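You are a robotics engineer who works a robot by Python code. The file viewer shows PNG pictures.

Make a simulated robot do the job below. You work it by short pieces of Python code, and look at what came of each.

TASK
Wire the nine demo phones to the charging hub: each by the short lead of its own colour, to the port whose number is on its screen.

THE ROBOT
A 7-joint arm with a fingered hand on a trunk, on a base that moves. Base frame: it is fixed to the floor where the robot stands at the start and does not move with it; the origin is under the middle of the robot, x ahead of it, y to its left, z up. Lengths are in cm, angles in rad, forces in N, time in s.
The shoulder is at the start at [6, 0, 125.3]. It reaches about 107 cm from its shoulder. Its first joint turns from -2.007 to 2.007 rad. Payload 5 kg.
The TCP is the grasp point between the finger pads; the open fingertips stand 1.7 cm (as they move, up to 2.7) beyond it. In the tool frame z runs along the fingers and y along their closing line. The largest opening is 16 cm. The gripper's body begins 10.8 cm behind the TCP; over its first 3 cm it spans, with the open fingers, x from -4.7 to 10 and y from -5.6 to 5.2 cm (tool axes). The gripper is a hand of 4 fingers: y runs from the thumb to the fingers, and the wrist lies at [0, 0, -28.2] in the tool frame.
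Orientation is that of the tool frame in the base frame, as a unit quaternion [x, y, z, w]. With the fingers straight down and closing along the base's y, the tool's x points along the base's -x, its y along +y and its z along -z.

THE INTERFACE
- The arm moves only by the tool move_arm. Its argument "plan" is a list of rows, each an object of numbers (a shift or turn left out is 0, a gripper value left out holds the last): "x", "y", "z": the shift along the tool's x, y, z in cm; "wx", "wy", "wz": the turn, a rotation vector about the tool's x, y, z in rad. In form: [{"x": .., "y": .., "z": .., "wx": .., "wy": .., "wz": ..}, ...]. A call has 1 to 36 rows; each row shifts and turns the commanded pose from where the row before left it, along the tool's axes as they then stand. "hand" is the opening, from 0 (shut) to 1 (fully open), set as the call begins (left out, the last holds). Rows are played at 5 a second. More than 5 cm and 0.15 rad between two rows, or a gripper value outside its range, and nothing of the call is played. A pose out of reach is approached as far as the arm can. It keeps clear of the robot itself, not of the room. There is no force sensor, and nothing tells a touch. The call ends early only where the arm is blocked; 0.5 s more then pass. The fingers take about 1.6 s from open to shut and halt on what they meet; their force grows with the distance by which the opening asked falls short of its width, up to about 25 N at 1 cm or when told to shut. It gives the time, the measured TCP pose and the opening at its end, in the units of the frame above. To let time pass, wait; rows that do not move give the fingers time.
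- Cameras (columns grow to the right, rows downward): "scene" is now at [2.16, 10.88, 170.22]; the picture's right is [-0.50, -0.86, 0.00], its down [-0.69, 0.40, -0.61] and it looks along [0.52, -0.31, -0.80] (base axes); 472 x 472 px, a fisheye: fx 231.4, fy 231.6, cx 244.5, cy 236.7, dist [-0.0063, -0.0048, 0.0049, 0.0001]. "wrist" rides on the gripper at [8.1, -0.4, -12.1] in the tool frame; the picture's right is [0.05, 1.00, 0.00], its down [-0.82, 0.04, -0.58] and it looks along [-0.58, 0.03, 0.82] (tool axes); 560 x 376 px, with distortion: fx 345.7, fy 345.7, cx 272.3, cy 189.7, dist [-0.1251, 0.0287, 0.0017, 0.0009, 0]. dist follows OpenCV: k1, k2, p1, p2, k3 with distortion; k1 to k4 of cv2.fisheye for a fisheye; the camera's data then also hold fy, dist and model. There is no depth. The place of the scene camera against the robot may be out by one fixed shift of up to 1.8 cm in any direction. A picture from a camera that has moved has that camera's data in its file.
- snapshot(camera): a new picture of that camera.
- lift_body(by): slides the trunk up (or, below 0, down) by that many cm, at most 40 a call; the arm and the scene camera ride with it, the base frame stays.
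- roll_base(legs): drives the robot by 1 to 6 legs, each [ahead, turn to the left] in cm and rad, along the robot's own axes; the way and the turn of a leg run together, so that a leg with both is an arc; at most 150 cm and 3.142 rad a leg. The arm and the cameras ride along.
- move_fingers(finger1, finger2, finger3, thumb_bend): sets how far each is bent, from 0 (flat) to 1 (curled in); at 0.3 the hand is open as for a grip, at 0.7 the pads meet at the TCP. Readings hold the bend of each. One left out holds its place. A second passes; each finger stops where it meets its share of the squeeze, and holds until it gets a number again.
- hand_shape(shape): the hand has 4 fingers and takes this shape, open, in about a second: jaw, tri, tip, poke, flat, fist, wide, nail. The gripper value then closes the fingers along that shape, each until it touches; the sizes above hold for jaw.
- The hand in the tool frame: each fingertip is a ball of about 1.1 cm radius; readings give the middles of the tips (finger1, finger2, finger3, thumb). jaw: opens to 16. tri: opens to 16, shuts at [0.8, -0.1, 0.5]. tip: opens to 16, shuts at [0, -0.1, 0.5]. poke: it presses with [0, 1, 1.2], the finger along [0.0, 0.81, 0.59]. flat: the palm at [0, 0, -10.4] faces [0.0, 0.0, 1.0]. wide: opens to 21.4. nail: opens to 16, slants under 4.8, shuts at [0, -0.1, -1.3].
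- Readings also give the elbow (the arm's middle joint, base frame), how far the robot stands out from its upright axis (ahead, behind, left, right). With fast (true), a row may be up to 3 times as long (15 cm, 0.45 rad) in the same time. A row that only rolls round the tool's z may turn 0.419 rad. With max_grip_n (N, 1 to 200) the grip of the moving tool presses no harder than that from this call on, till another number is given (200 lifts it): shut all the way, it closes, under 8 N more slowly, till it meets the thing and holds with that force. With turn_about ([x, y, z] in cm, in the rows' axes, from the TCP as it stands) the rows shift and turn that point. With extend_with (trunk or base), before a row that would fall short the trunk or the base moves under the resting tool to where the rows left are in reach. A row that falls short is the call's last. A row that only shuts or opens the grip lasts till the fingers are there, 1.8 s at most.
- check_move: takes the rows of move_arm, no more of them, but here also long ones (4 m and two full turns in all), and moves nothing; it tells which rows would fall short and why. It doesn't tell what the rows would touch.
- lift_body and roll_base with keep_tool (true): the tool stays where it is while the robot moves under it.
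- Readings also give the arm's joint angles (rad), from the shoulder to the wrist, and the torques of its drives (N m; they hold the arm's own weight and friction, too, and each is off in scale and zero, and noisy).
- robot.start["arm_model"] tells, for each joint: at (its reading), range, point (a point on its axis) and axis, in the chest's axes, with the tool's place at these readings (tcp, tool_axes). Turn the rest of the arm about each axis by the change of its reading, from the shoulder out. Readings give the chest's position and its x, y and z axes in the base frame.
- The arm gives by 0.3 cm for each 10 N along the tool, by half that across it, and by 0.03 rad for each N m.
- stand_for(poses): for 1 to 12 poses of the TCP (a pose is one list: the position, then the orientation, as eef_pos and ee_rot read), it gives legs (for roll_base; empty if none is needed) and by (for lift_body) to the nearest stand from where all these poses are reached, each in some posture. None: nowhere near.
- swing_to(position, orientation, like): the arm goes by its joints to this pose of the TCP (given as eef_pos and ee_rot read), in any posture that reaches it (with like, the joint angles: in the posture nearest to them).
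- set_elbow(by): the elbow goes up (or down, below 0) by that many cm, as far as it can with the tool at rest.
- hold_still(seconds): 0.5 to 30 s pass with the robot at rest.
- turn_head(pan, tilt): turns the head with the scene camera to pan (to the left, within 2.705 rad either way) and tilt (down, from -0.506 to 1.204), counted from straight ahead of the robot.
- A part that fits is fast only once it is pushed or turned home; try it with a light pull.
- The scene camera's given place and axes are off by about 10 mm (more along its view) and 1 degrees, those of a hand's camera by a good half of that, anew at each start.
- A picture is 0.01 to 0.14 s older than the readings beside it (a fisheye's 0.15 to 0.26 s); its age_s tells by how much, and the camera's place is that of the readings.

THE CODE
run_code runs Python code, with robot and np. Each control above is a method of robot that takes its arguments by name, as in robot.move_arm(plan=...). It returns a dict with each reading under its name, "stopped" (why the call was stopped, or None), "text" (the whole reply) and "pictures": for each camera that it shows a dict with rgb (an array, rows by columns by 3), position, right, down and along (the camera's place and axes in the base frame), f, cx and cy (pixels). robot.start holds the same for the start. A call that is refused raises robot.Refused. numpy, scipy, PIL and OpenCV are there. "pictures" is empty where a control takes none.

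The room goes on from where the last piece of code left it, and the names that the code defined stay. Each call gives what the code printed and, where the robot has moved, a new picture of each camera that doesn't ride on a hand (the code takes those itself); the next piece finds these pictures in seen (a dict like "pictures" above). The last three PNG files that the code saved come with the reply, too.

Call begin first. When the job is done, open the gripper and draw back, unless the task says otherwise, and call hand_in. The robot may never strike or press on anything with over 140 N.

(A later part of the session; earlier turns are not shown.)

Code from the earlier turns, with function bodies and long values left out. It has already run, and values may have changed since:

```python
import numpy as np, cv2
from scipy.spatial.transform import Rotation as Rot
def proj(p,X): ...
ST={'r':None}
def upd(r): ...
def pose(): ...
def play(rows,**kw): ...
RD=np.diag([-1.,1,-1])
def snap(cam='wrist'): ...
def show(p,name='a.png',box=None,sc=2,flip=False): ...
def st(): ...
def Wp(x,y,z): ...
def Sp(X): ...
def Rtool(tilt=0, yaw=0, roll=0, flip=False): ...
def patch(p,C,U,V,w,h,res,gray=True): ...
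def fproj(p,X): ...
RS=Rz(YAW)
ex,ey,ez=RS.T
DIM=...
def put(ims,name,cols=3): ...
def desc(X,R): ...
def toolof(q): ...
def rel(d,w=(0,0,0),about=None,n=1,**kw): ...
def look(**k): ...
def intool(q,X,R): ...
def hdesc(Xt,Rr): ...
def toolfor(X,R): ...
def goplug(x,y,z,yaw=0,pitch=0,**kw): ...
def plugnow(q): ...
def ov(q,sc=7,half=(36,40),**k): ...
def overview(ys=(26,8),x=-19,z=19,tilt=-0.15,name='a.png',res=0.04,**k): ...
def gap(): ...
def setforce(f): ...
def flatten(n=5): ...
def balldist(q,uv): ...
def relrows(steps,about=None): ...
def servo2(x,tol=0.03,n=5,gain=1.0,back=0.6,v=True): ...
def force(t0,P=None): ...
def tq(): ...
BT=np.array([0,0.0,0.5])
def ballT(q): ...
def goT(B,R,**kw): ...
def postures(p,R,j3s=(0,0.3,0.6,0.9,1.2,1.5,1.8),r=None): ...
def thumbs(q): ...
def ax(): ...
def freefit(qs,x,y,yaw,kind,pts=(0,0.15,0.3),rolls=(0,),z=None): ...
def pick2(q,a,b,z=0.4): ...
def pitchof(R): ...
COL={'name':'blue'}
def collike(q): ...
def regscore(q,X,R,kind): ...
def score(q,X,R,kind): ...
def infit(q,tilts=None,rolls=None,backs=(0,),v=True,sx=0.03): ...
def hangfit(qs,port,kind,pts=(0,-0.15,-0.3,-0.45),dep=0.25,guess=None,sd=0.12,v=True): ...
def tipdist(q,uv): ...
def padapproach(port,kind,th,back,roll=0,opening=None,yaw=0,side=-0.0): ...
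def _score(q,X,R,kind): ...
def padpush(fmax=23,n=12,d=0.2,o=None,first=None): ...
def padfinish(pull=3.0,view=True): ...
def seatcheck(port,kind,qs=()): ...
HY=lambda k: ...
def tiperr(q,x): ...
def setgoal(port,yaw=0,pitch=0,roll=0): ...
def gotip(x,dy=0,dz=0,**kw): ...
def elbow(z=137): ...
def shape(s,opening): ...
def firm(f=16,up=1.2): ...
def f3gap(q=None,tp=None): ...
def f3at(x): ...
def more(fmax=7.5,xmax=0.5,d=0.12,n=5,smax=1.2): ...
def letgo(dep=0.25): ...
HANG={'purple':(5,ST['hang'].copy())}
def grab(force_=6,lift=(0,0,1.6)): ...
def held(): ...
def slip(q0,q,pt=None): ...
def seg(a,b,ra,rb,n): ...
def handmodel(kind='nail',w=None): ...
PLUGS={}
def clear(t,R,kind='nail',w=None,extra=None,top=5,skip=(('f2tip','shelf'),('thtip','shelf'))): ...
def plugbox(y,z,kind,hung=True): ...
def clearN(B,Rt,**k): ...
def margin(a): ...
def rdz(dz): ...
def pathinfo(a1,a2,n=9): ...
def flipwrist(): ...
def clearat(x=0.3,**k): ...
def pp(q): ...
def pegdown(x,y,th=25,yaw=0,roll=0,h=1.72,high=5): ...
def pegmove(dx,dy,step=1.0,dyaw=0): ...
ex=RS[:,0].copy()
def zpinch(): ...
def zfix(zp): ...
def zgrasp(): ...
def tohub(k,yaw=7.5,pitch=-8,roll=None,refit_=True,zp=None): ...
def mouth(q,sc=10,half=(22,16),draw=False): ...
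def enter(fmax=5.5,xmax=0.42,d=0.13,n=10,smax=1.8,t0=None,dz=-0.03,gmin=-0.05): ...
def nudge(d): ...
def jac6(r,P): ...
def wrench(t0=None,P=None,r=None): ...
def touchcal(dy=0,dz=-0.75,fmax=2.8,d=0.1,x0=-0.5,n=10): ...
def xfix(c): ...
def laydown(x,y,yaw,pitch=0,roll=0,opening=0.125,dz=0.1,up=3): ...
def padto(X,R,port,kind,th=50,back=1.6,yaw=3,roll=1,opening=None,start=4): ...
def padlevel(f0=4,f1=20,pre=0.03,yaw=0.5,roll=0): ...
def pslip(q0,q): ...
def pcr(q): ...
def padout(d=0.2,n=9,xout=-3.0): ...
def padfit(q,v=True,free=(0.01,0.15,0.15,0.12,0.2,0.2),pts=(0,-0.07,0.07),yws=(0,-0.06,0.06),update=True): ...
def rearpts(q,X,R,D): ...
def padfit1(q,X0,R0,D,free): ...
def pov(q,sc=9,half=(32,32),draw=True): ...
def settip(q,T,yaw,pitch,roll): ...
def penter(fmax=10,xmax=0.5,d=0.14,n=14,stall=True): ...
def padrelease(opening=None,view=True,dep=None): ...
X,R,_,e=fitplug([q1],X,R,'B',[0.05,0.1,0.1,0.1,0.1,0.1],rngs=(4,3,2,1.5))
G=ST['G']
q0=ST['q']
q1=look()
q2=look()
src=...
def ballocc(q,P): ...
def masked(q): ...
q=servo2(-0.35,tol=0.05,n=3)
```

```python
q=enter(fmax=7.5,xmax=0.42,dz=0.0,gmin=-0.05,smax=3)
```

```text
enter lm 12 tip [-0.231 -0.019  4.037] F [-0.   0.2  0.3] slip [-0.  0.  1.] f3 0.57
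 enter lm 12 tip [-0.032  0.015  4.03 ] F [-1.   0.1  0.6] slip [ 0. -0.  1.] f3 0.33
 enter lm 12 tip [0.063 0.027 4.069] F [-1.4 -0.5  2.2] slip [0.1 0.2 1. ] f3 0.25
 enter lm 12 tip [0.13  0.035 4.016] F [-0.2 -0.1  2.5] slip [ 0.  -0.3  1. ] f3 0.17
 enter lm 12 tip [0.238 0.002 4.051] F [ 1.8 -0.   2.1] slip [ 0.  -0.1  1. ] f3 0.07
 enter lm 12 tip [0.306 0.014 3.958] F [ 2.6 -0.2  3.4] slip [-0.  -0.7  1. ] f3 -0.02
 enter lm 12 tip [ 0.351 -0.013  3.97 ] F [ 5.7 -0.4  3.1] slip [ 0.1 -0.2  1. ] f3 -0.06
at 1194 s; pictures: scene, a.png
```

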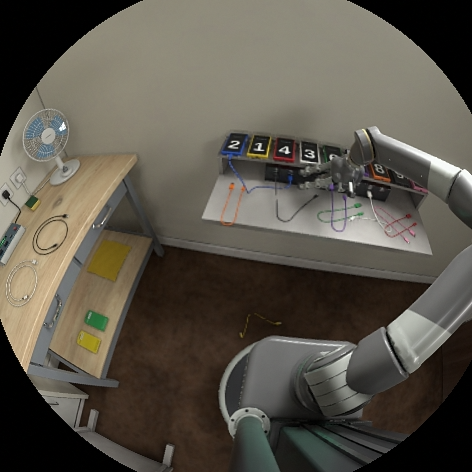

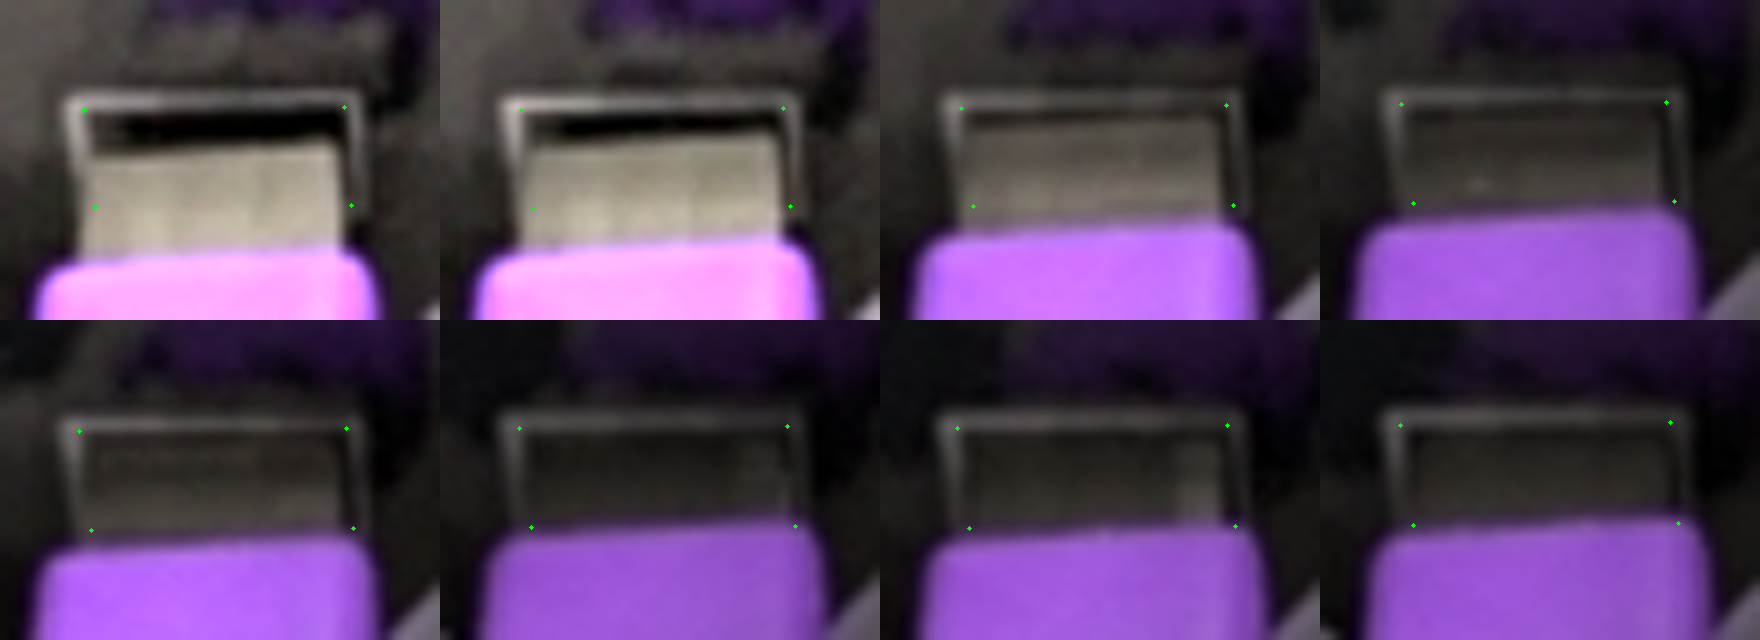

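```python
rel((-0.18,0,-0.06)); play([{}],hand=0.15,max_grip_n=200); q1=look(); rel((-1.5,0,2.5),n=2); q2=look()
X,R=hangfit([q1,q2],(0,4.0),'B',dep=0.3,sd=0.15)
padto(X,R,(0,4.0),'B',th=52,back=1.6,yaw=7,roll=3.4,opening=0.14)
```

```text
hang depth 0.21 pos [-0.678 -0.067  3.828] yaw 4.0 pitch(down+) -12.4 roll -0.8 5.12
[(0.84, 'thtip', 'hub'), (1.38, 'f2tip', 'hub'), (2.01, 'f1', 'shelf'), (2.14, 'th', 'hub')]
pads at [-2.182 -0.097  3.405] err [-0.06 -0.05  0.08] lm 23 F [-2.7 -0.3  1.8] [1.251, 0.822, 1.381, 2.201, -2.288, 0.553, -0.159]
at 1201 s; pictures: scene, a.png, b.png
```

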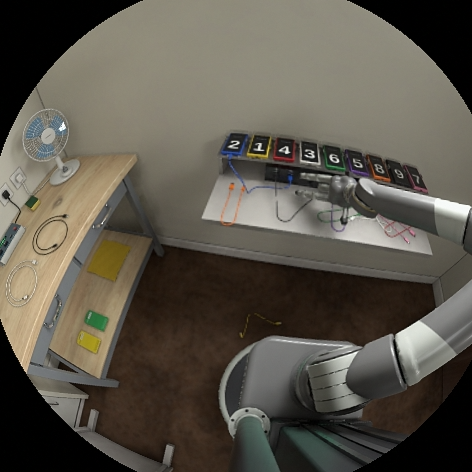

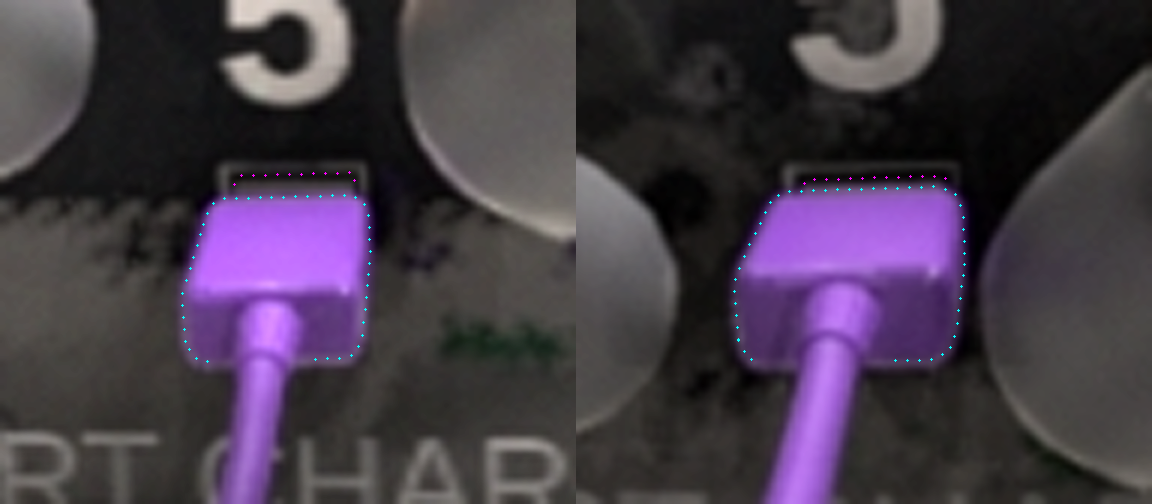

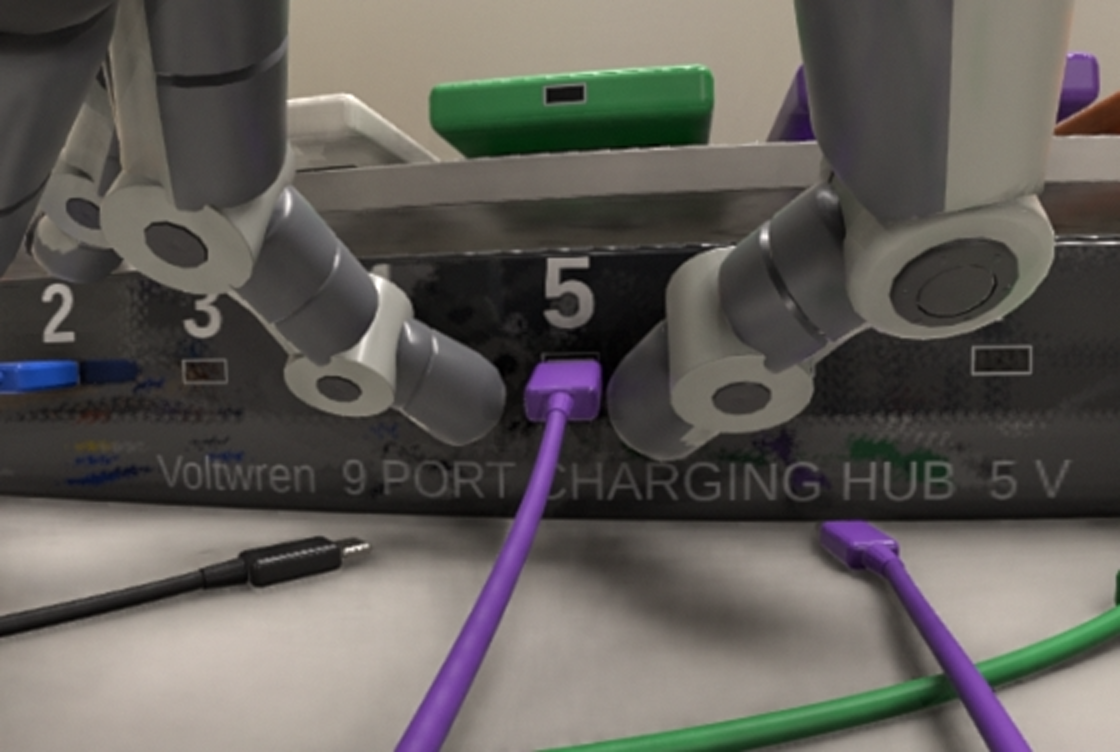

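```python
src='''
def pady():
    ft=ST['r']['fingertips']; return -((ft[1][1]-1.04)+(ft[3][1]+1.21))/2
def padlevel(f0=4,f1=20,pre=0.03,yaw=None,roll=None):
    G=ST['G']; port=G['port']; ST['t0']=t0=tq(); z=(0,0,0); th=np.radians(G['th'])
    yaw=4.5*np.sin(th) if yaw is None else yaw; roll=4.5*np.cos(th) if roll is None else roll
    play([{}],hand=0.0,max_grip_n=f0); w0=ST['r']['gripper_width']; q=look(); b,Rc=ballT(q); b=Sp(b); o=[pcr(q)]
    piv=np.array([0.1,port[0]+pady(),port[1]]); v=b-piv; L=np.linalg.norm(v)-pre; steps=[]; p=b
    w=RS.T@Rot.from_matrix(Rtool(th,np.radians(yaw),np.radians(roll))@Rc.T).as_rotvec()
    n=max(2,int(np.ceil(np.linalg.norm(v[1:])/0.25)))
    for i in range(1,n+1):
        yz=v[1:]*(1-i/n); p1=piv+np.array([-np.sqrt(L*L-yz@yz),*yz]); steps.append((p1-p,w/n)); p=p1
    play(relrows(steps,about=pose()[0]+pose()[1]@BT)); q=look(); d=p-Sp(ballT(q)[0]); o.append(pcr(q))
    if abs(d[1:]).max()>0.1: rel((0,d[1]*0.6,d[2]*0.6))
    setforce(f1); w1=ST['r']['gripper_width']; flatten(3); q=look(); o.append(pcr(q))
    print('shut',b,w0,'level',Sp(ballT(q)[0]),w1,'F',force(t0).round(1),ST['r']['bend'],round(pady(),2)); return o
def padpush(fmax=23,n=12,d=0.2,o=None,first=None,xmax=-1.2):
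    t0=ST['t0']; o=o if o is not None else []; log=[]; port=ST['G']['port']; q0=q=ST['q']
    for i in range(n):
        b=Sp(ballT(q)[0]); e=np.array([port[0]+pady()-b[1],port[1]-0.02-b[2]]); e=np.clip(e*np.array([0.8,0.7]),-0.15,0.15)*(abs(e)>0.04)
        rel((d if (first is None or i) else first,e[0],e[1])); q=look(); F=force(t0); b=Sp(ballT(q)[0]); log.append((b[0],F[0])); print(' push lm',q['nlm'],b,'F',F.round(1),'slip',pslip(q0,q).round(1),'f3',f3gap(q)); o.append(pcr(q))
        if F[0]>fmax or b[0]>xmax: break
    ST['log']=log; return o
'''
open('lib16.py','a').write(src); exec(src)
rel((0,-0.1,0.05)); o=padlevel(); o=padpush(fmax=22,o=o); put(o[:3]+o[-5:],'a.png',cols=4)
```

```text
shut [-2.187 -0.227  3.493] 1.28 level [-2.214  0.049  3.931] 1.3 F [ 1.3  1.1 -0.5] [0.0, 0.68, 0.0, 0.67] 0.11
 push lm 24 [-2.17   0.095  3.9  ] F [ 6.9  2.7 -1.5] slip [ 0.4 -0.1  1. ] f3 2.02
 push lm 23 [-2.096  0.072  3.997] F [6.9 2.3 0.3] slip [1.2 0.3 1. ] f3 1.99
 push lm 23 [-2.03   0.082  3.964] F [11.7  3.  -1.4] slip [1.3 0.3 1. ] f3 1.9
 push lm 23 [-1.885  0.098  3.916] F [10.1  3.2  1.4] slip [ 1.6 -0.   1. ] f3 1.74
 push lm 23 [-1.81   0.069  3.999] F [15.6  3.7 -0.6] slip [2.6 0.4 1. ] f3 1.73
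 push lm 24 [-1.533  0.046  4.038] F [14.8  3.7  0. ] slip [3.2 0.6 1. ] f3 1.51
 push lm 24 [-1.509  0.047  4.028] F [18.6  3.9  0.6] slip [3.3 0.7 1. ] f3 1.46
 push lm 24 [-1.506  0.079  4.03 ] F [25.4  4.4 -1.3] slip [2.5 0.6 1. ] f3 1.44
at 1210 s; pictures: scene, a.png
```

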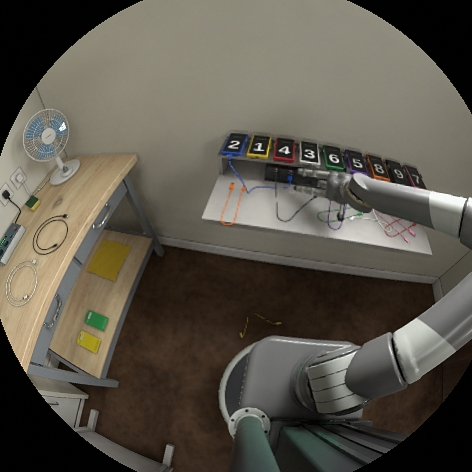

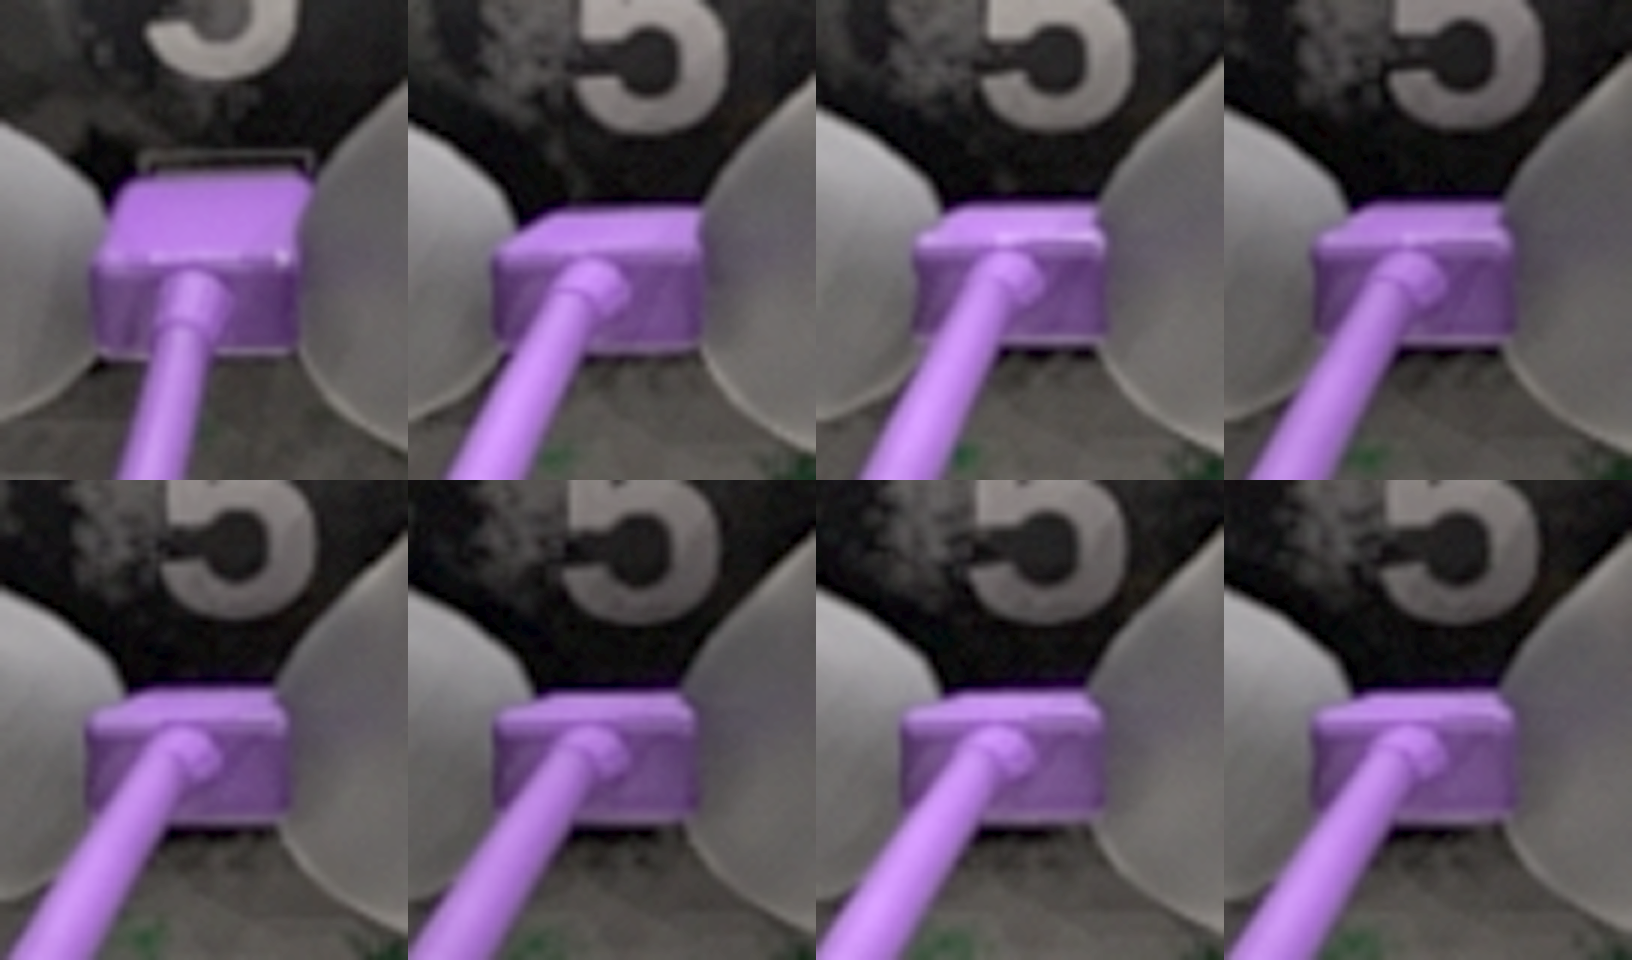

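```python
src='''
def padpull(pull=4.5,n=8):
    t0=ST['t0']; F=force(t0)
    for i in range(n):
        d=-min(0.7,max(0.12,(F[0]+pull)/23*0.75))
        rel((d,np.clip(-F[1]/40,-0.1,0.1),np.clip(-F[2]/50,-0.08,0.08))); q=look(); F=force(t0); print(' back',round(d,2),Sp(ballT(q)[0]),'F',F.round(1))
        if F[0]<-pull+0.7: break
    rel((min(0.25,-F[0]/25),0,0)) if F[0]<0 else None
'''
open('lib16.py','a').write(src); exec(src)
padpull(); X,R=padrelease(); PLUGS['H5']=plugbox(0,4,'B',False); HANG.pop('purple',None)
```

```text
back -0.7 [-1.555  0.072  4.023] F [11.6  2.5 -2.2]
 back -0.53 [-1.675  0.006  4.084] F [ 0.4  0.1 -1.8]
 back -0.16 [-1.701 -0.049  4.098] F [-4.7 -1.6  0.4]
hang depth 0.73 pos [-0.179 -0.033  4.022] yaw 1.2 pitch(down+) -0.0 roll 1.5 3.19
at 1217 s; pictures: scene, a.png, b.png
```

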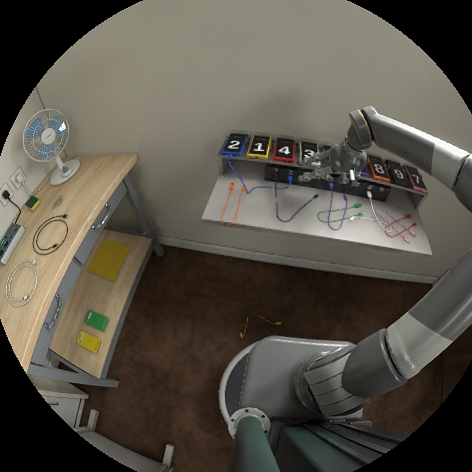

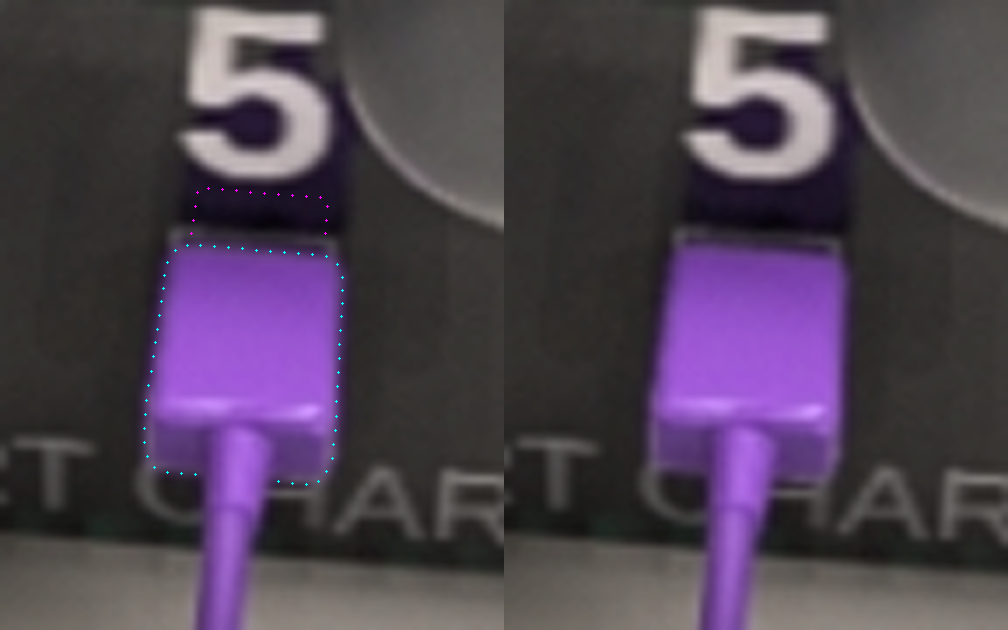

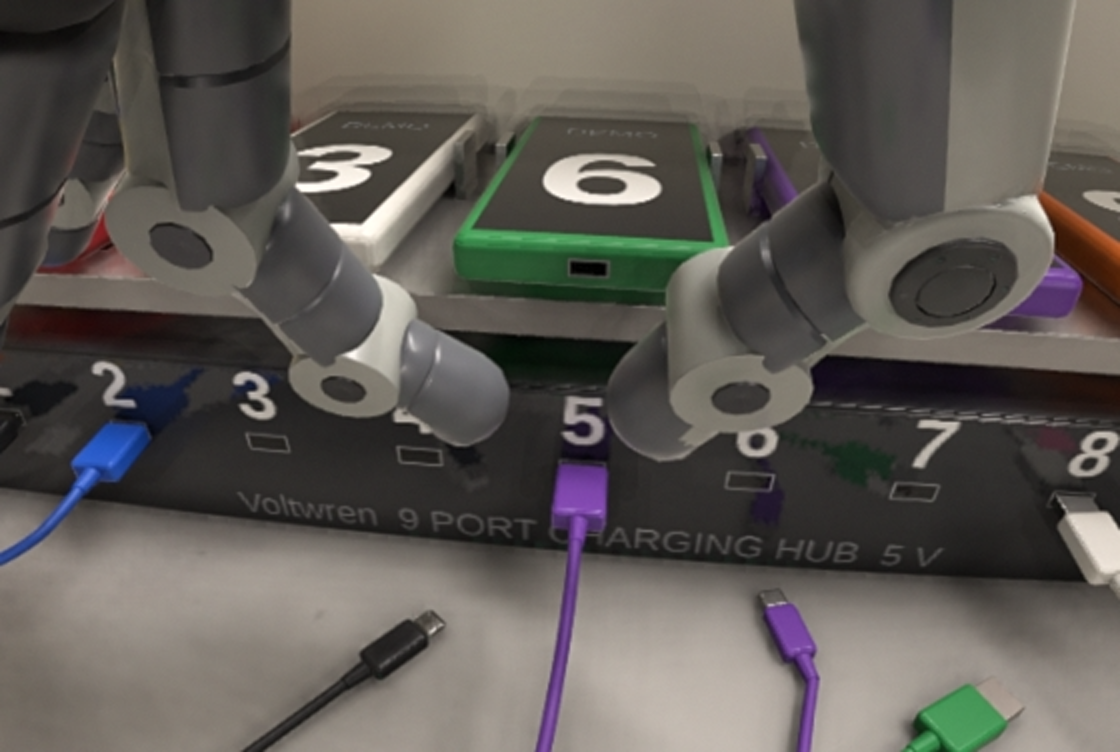

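```python
src='''
def gapview(y,kind,col,dx=-5.0,th=0):
    z=4.0 if kind=='B' else 10.775; goT(Wp(dx,y,z+6.5 if kind=='B' else z+4),Rtool(np.radians(th),np.radians(0),0)); q=look(); COL['name']=col; l=DIM[kind]['l']
    X,R=hangfit([q],(y,z),kind,pts=(0,),dep=l-0.12,sd=0.3)
    C=Wp(-1.0,y,z+DIM[kind]['H']/2); im=patch(q,C,-ey,-ex,3.0,4.4,0.01,False)[0]; im=np.clip(im*max(1,min(3,170/np.percentile(im.max(2),80))),0,255).astype(np.uint8).copy()
    cv2.line(im,(0,120),(25,120),(0,255,0),1); cv2.line(im,(275,120),(300,120),(0,255,0),1); cv2.putText(im,'%s %.2f'%(col,ST['hang'][0]),(5,20),0,0.6,(255,255,0),2); return im
'''
open('lib16.py','a').write(src); exec(src)
o=[gapview(0,'B','purple',dx=-5.5,th=5),gapview(HY(2),'B','blue',dx=-5.5,th=5),gapview(HY(1),'B','black',dx=-5.5,th=5)]; put(o,'a.png')
```

```text
hang depth 0.73 pos [-0.176 -0.03   4.009] yaw 2.3 pitch(down+) 1.7 roll 1.1 4.91
goto err [ 0.17 -0.   -0.37] 0.003
hang depth 0.78 pos [-0.127 15.551  4.005] yaw 3.9 pitch(down+) 1.0 roll 1.4 4.49
hang depth 0.92 pos [ 0.013 20.803  3.992] yaw 3.0 pitch(down+) -5.8 roll -1.8 3.68
at 1221 s; pictures: scene, a.png
```

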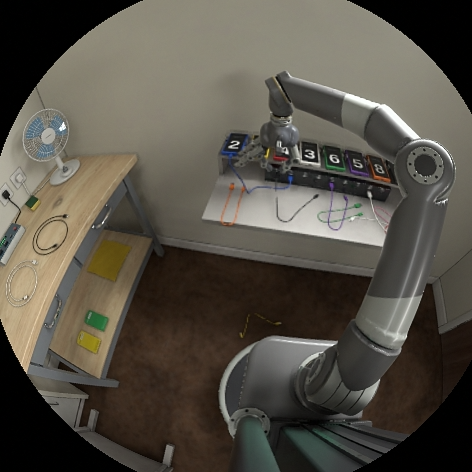

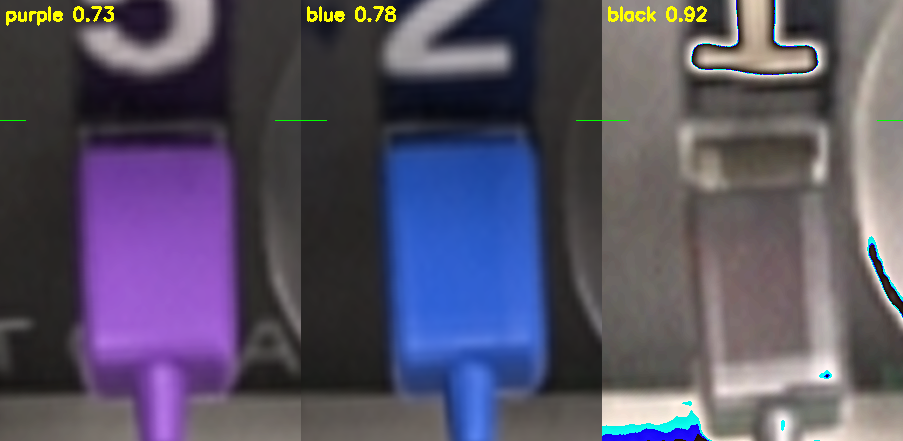

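```python
src=open('lib16.py').read().replace("im=np.clip(im*max(1,min(3,170","im=np.clip(im*1.0*max(1,min(3,170"); open('lib16.py','w').write(src); exec(src)
rel((-5,0,5),n=2); qs=overview(ys=(26,8,-10,-28),res=0.05); st()
```

```text
goto err [ 0.22 -0.4   0.29] 0.005
goto err [-0.38  0.54 -0.05] 0.003
{'clock': 1232.5, 'eef_pos': [58.82, -43.78, 103.78], 'gripper_width': 2.1, 'bend': [0.03, 0.71, 0.03, 0.55], 'joint angles': [1.22, 0.634, 1.131, 1.285, -1.307, 2.1, -2.44], 'elbow': [25.45, -31.37, 128.64]}
at 1232 s; pictures: scene, a.png
```

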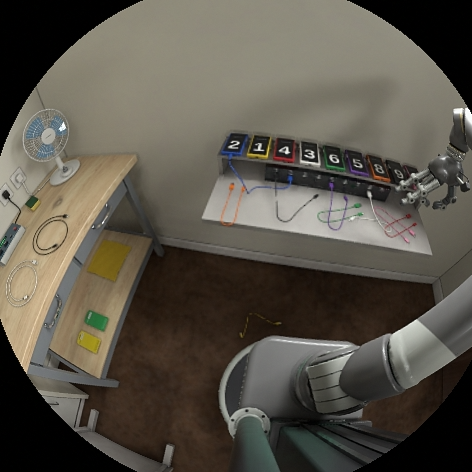

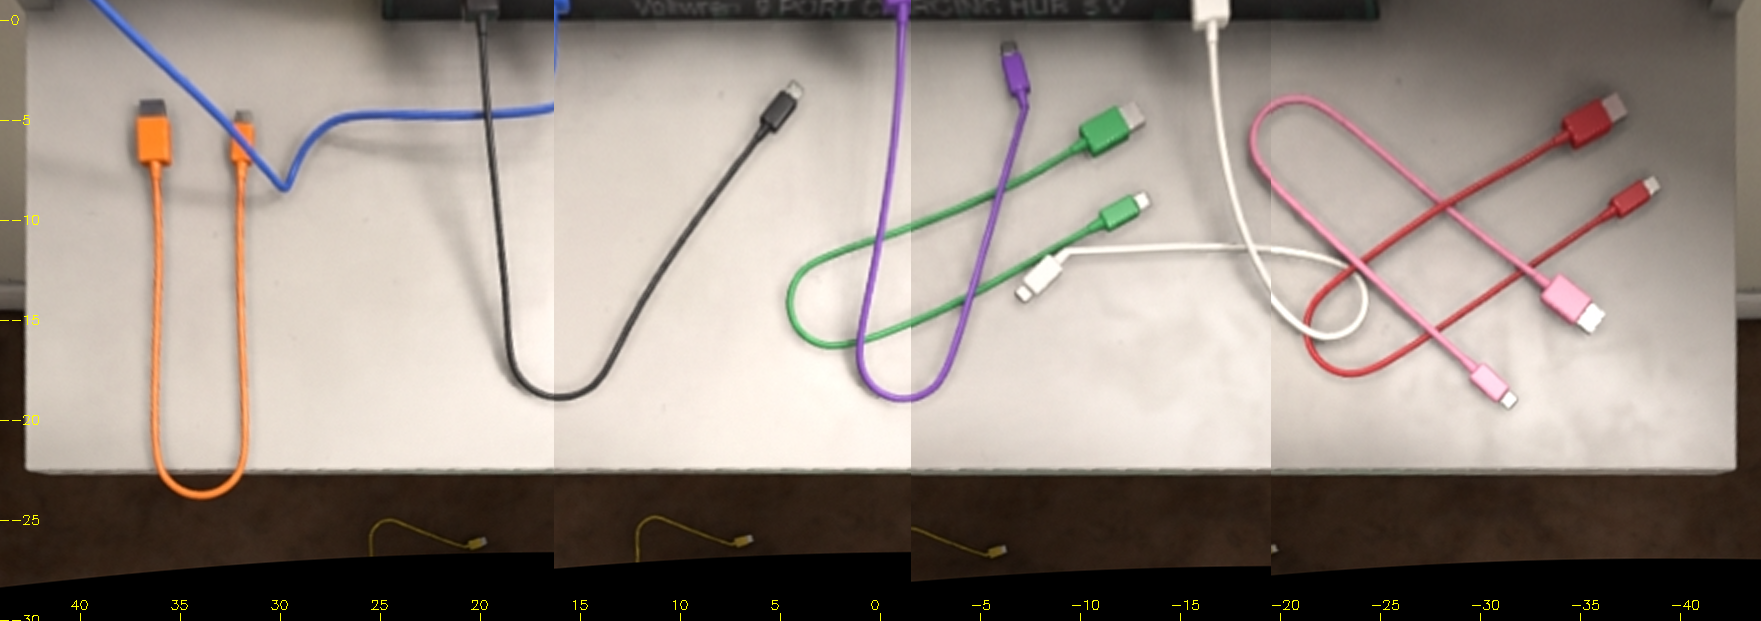

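```python
COL['name']='white'; del PLUGS['H8']
goT(Wp(-11,-15.6,14),Rtool(np.radians(25),np.radians(5),np.radians(3))); shape('tip',0.14); elbow(122)
goT(Wp(-7,-15.6,9),Rtool(np.radians(38),np.radians(6),np.radians(3))); q1=look(); st()
X,R=hangfit([q1],(HY(8),4.0),'B',guess=HANG['white'][1],dep=0.21,sd=0.05)
Rt=Rtool(np.radians(47),np.radians(8),np.radians(3.4)); postures(X-R[:,0]*1.6-Rt@BT,Rt,j3s=(1.2,1.35,1.5,1.65))
padto(X,R,(HY(8),4.0),'B',th=47,back=1.6,yaw=8,roll=3.4,opening=0.145)
```

```text
{'clock': 1240.3, 'eef_pos': [72.05, -32.65, 94.62], 'gripper_width': 2.24, 'bend': [0.01, 0.64, 0.01, 0.65], 'joint angles': [1.581, 1.051, 1.71, 1.984, -1.52, 0.988, -1.396], 'elbow': [16.75, -42.58, 118.37]}
hang depth 0.23 pos [ -0.67  -15.682   3.88 ] yaw 5.6 pitch(down+) -9.5 roll -0.7 8.58
1.2 [ 1.41  0.73  1.2   2.   -0.94  0.22 -1.46] ok 0.0 elbow [ 21. -35. 127.]
1.35 [ 1.48  0.88  1.35  2.   -1.38  0.39 -1.21] ok 0.0 elbow [ 20. -39. 123.]
1.5 [ 1.51  1.09  1.5   2.   -1.65  0.62 -1.19] ok 0.0 elbow [ 19. -44. 116.]
1.65 [ 1.51  1.32  1.65  2.   -1.88  0.9  -1.26] ok 0.0 elbow [ 18. -47. 108.]
[(0.78, 'thtip', 'hub'), (1.43, 'f2tip', 'hub'), (1.95, 'th', 'hub'), (2.38, 'f3', 'hub')]
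pads at [ -2.149 -15.875   3.602] err [-0.09  0.02  0.01] lm 14 F [-0.4  0.1 -0.1] [1.517, 1.18, 1.56, 1.995, -1.749, 0.731, -1.211]
at 1243 s; pictures: scene, a.png, b.png
```

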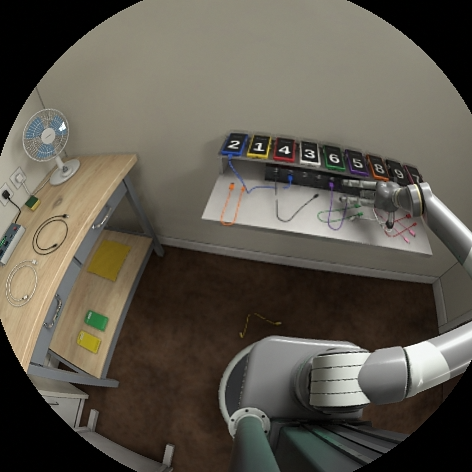

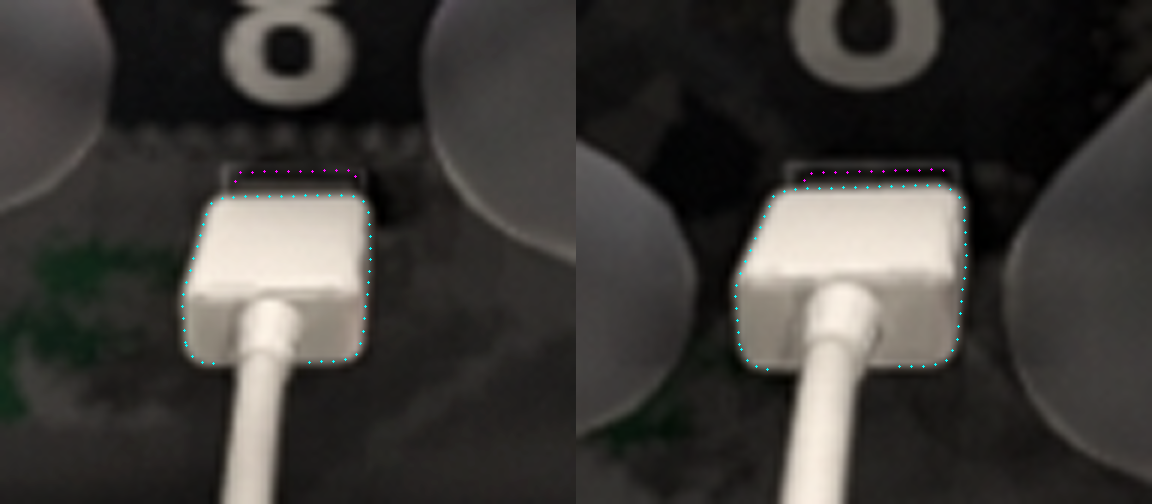

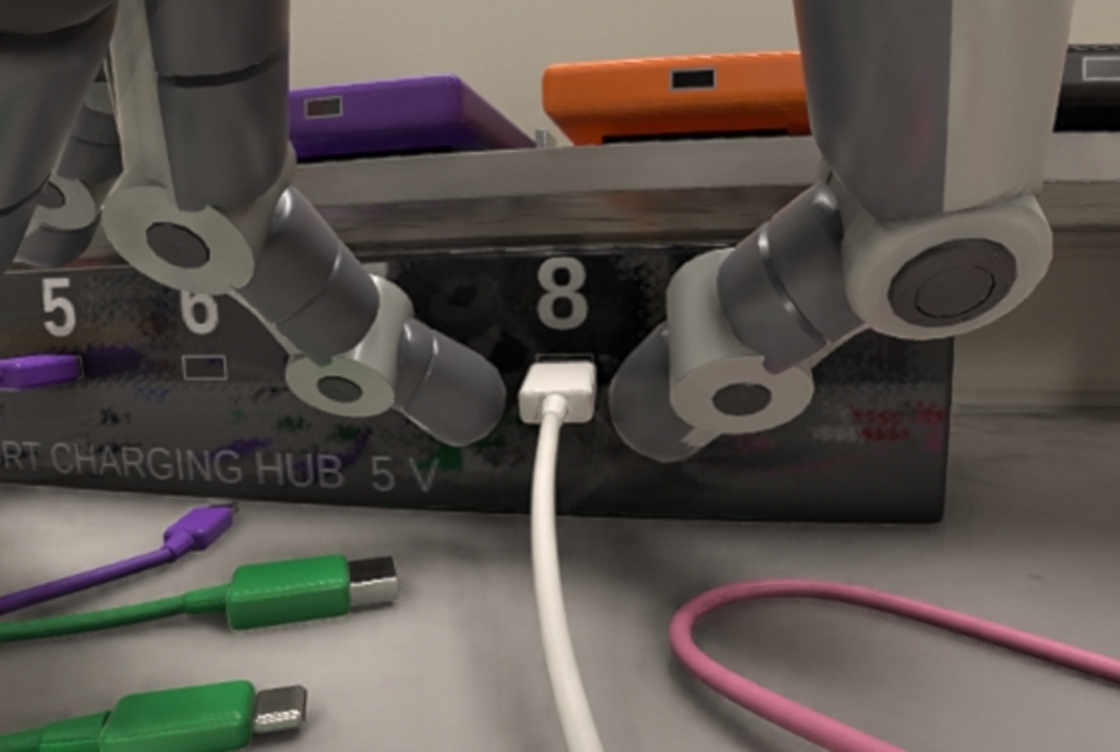

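```python
o=padlevel(); o=padpush(fmax=8.5,d=0.15,n=7,o=o); G=ST['G']
F=force(ST['t0']); rel((-0.2,np.clip(-F[1]/35,-0.1,0.1),0)); q=look(); print(Sp(ballT(q)[0]),force(ST['t0']).round(1))
o2=padout(); put(o[:3]+[o[-1]]+o2[:3]+[o2[-1]],'a.png',cols=4)
```

```text
shut [ -2.153 -15.874   3.621] 1.19 level [ -2.158 -15.647   4.005] 1.01 F [ 3.9  0.8 -1. ] [0.0, 0.68, 0.0, 0.68] -0.05
 push lm 14 [ -2.141 -15.61    3.985] F [ 4.9  1.4 -0.8] slip [ 0.5 -0.1  1. ] f3 1.52
 push lm 13 [ -2.055 -15.632   3.967] F [ 7.6  1.1 -0.2] slip [ 0.2 -0.3  1. ] f3 1.41
 push lm 13 [ -1.993 -15.64    3.968] F [ 9.8  1.  -1.3] slip [ 0.3 -0.3  1. ] f3 1.35
[ -2.017 -15.641   3.969] [ 5.1  0.4 -0.5]
 out lm 13 [ -2.044 -15.666   3.975] F [-0.4 -0.2 -0. ] slip [-0.5  0.   1. ]
 out lm 13 [ -2.09  -15.643   3.942] F [-2.   0.6 -1.2] slip [-0.7 -0.1  1. ]
 out lm 15 [ -2.457 -15.612   3.974] F [ 1.3 -0.3 -1.3] slip [-0.7 -0.4  1. ]
 out lm 15 [ -2.743 -15.628   3.983] F [ 2.4 -0.2 -2. ] slip [-0.5 -0.4  1. ]
 out lm 15 [ -2.915 -15.617   4.095] F [ 2.4 -0.4 -1.9] slip [-0.5 -0.4  1. ]
 out lm 15 [ -3.086 -15.643   4.056] F [ 2.1 -0.6 -1.3] slip [-0.5 -0.4  1. ]
at 1253 s; pictures: scene, a.png
```

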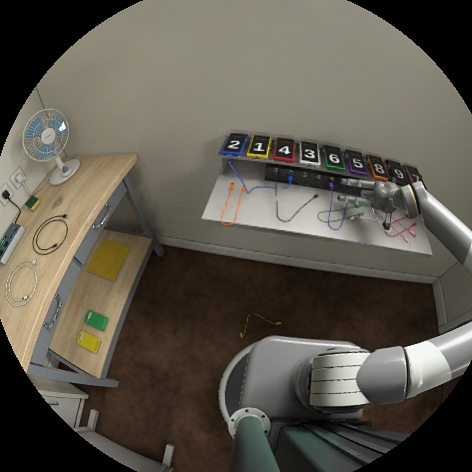

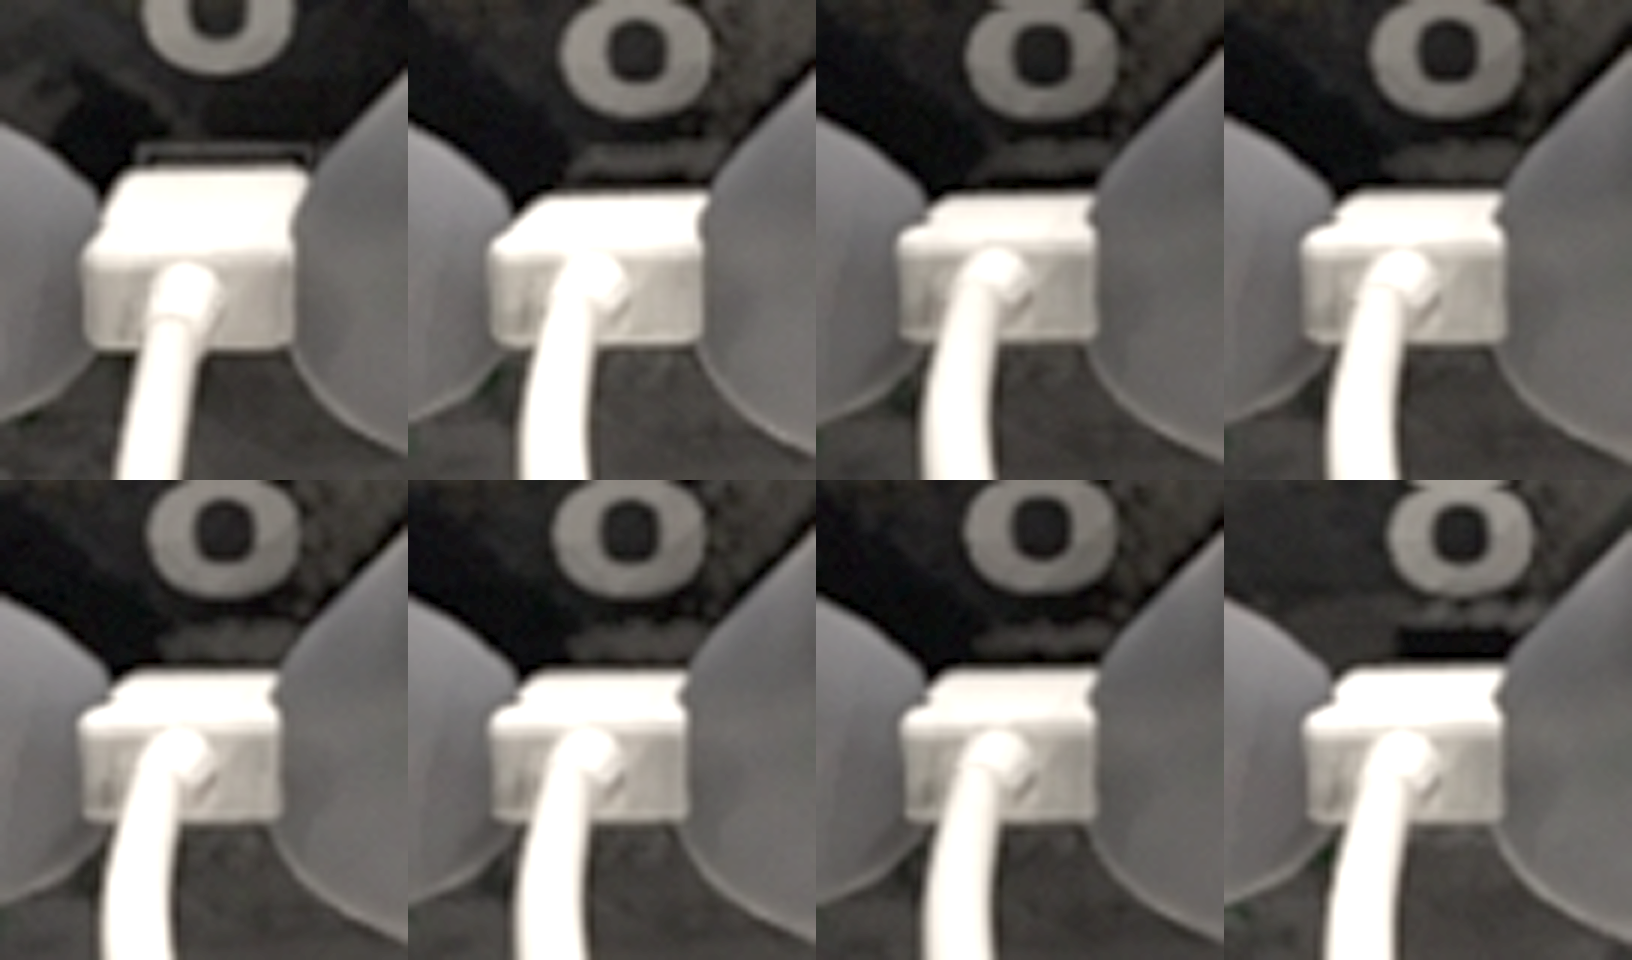

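```python
src='''
def scn(c=None,half=(80,55),sc=6):
    p=snap('scene'); c=Wp(-10,0,8) if c is None else c; u=proj(p,c)[0].round().astype(int); big=cv2.copyMakeBorder(p['rgb'],150,150,150,150,cv2.BORDER_CONSTANT)
    return cv2.resize(big[u[1]+150-half[1]:u[1]+150+half[1],u[0]+150-half[0]:u[0]+150+half[0]],None,fx=sc,fy=sc,interpolation=cv2.INTER_CUBIC)
'''
open('lib16.py','a').write(src); exec(src)
qa=G['log'][0][2]; settip(qa,(0.33,-15.6,4.05),-1,-1,0); G['qfree']=ST['q']
o=[]
for x,y,z in ((-5,-17,10),(-6,-19,17),(-6,-20,24)):
    goplug(x,y,z,pitch=0,step=2.0); o.append(scn(Wp(-10,-20,8),(55,45),5))
put(o,'a.png'); st()
```

```text
settip in tool [-1.044  0.001  1.531] tilt 45.7 yaw -4.2 roll -3.1
{'clock': 1257.1, 'eef_pos': [71.14, -37.11, 109.35], 'gripper_width': 13.25, 'bend': [0.0, 0.68, 0.0, 0.68], 'joint angles': [1.696, 1.021, 1.939, 1.829, -1.401, 1.103, -1.566], 'elbow': [12.6, -41.08, 120.14]}
at 1257 s; pictures: scene, a.png
```

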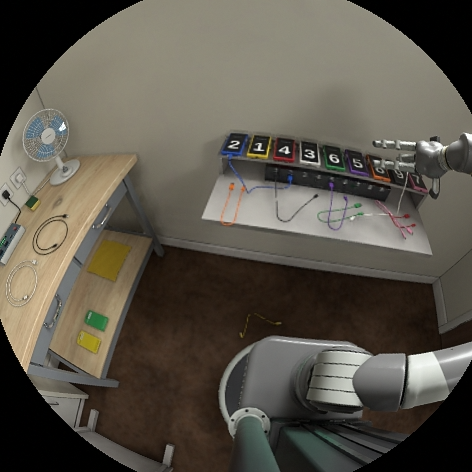

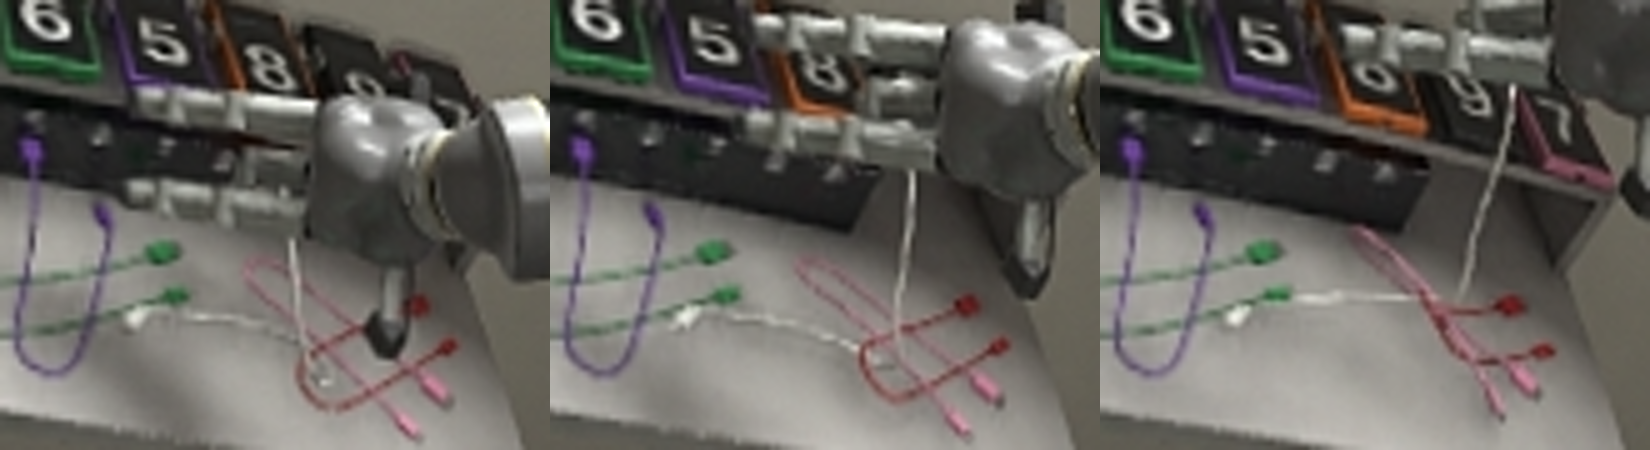

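```python
goplug(-6,-24,16,step=2.0); hp=ST['r']['head pan, tilt']; upd(robot.turn_head(pan=-0.7,tilt=0.8)); p=snap('scene'); show(p,'a.png',sc=2)
for P in (Wp(-22.4,-42.7,0),Wp(0,-42.7,0),Wp(0,-60,0),Wp(0,-80,0),Wp(18,-60,-85),Wp(18,-80,-85),Wp(18,-100,-85),Wp(-20,-80,-85)): print(Sp(P),proj(p,P)[0].round()*2)
```

```text
[-22.4 -42.7   0. ] [546. 430.]
[ -0.  -42.7   0. ] [476. 380.]
[  0. -60.   0.] [532. 356.]
[ -0. -80.   0.] [586. 334.]
[ 18. -60. -85.] [488. 524.]
[ 18. -80. -85.] [526. 500.]
[  18. -100.  -85.] [560. 478.]
[-20. -80. -85.] [592. 558.]
at 1261 s; pictures: scene, a.png
```

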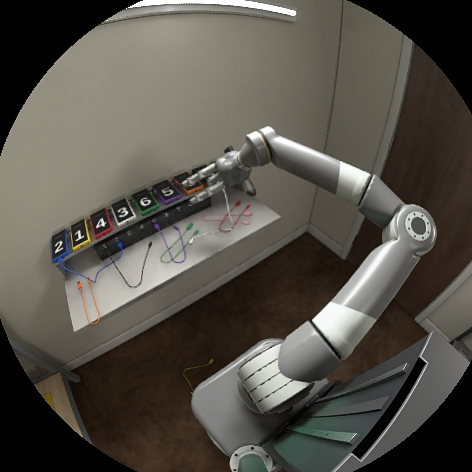

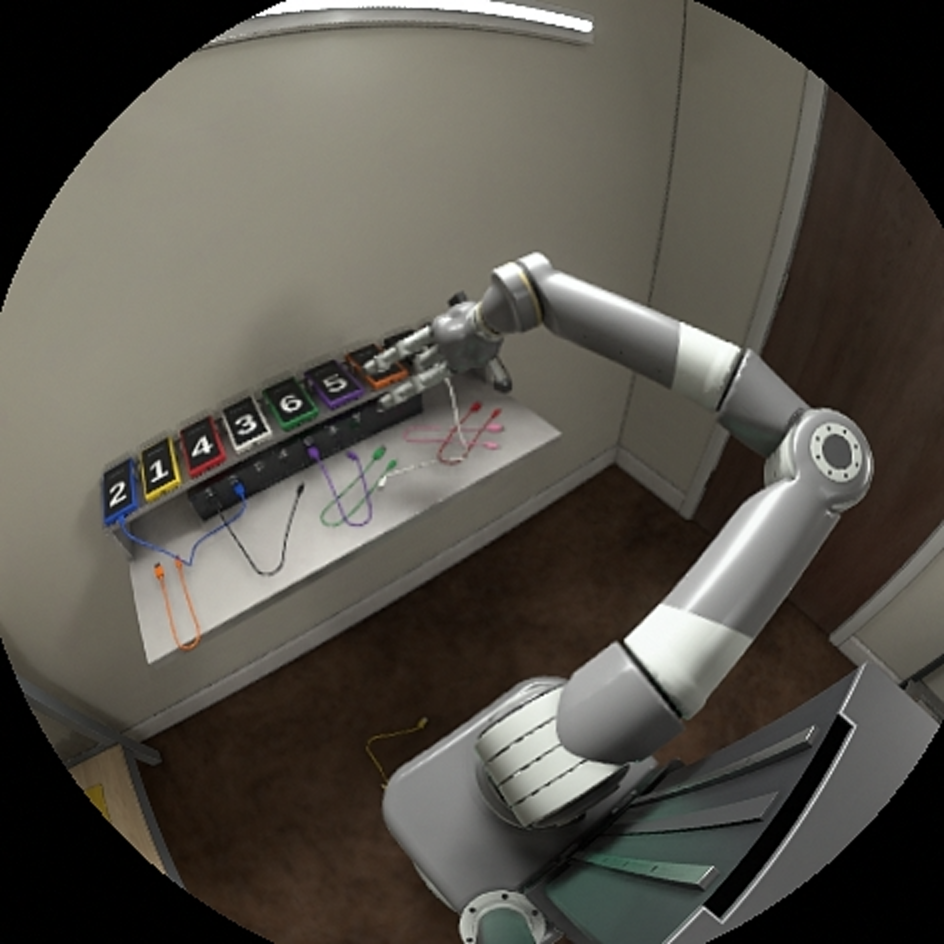

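```python
upd(robot.turn_head(pan=-0.3,tilt=0.9)); o=[]
for x,y,z in ((-5,-33,11),(-5,-42,9),(-5,-49,9)):
    goplug(x,y,z,pitch=0,step=1.5); o.append(scn(Wp(-10,-25,4),(55,40),5))
put(o,'a.png'); st()
```

```text
{'clock': 1267.1, 'eef_pos': [68.68, -65.88, 94.25], 'gripper_width': 13.26, 'bend': [0.0, 0.68, 0.0, 0.68], 'joint angles': [1.614, 1.351, 1.663, 1.272, -1.34, 1.171, -2.327], 'elbow': [14.62, -46.68, 107.27]}
at 1267 s; pictures: scene, a.png
```

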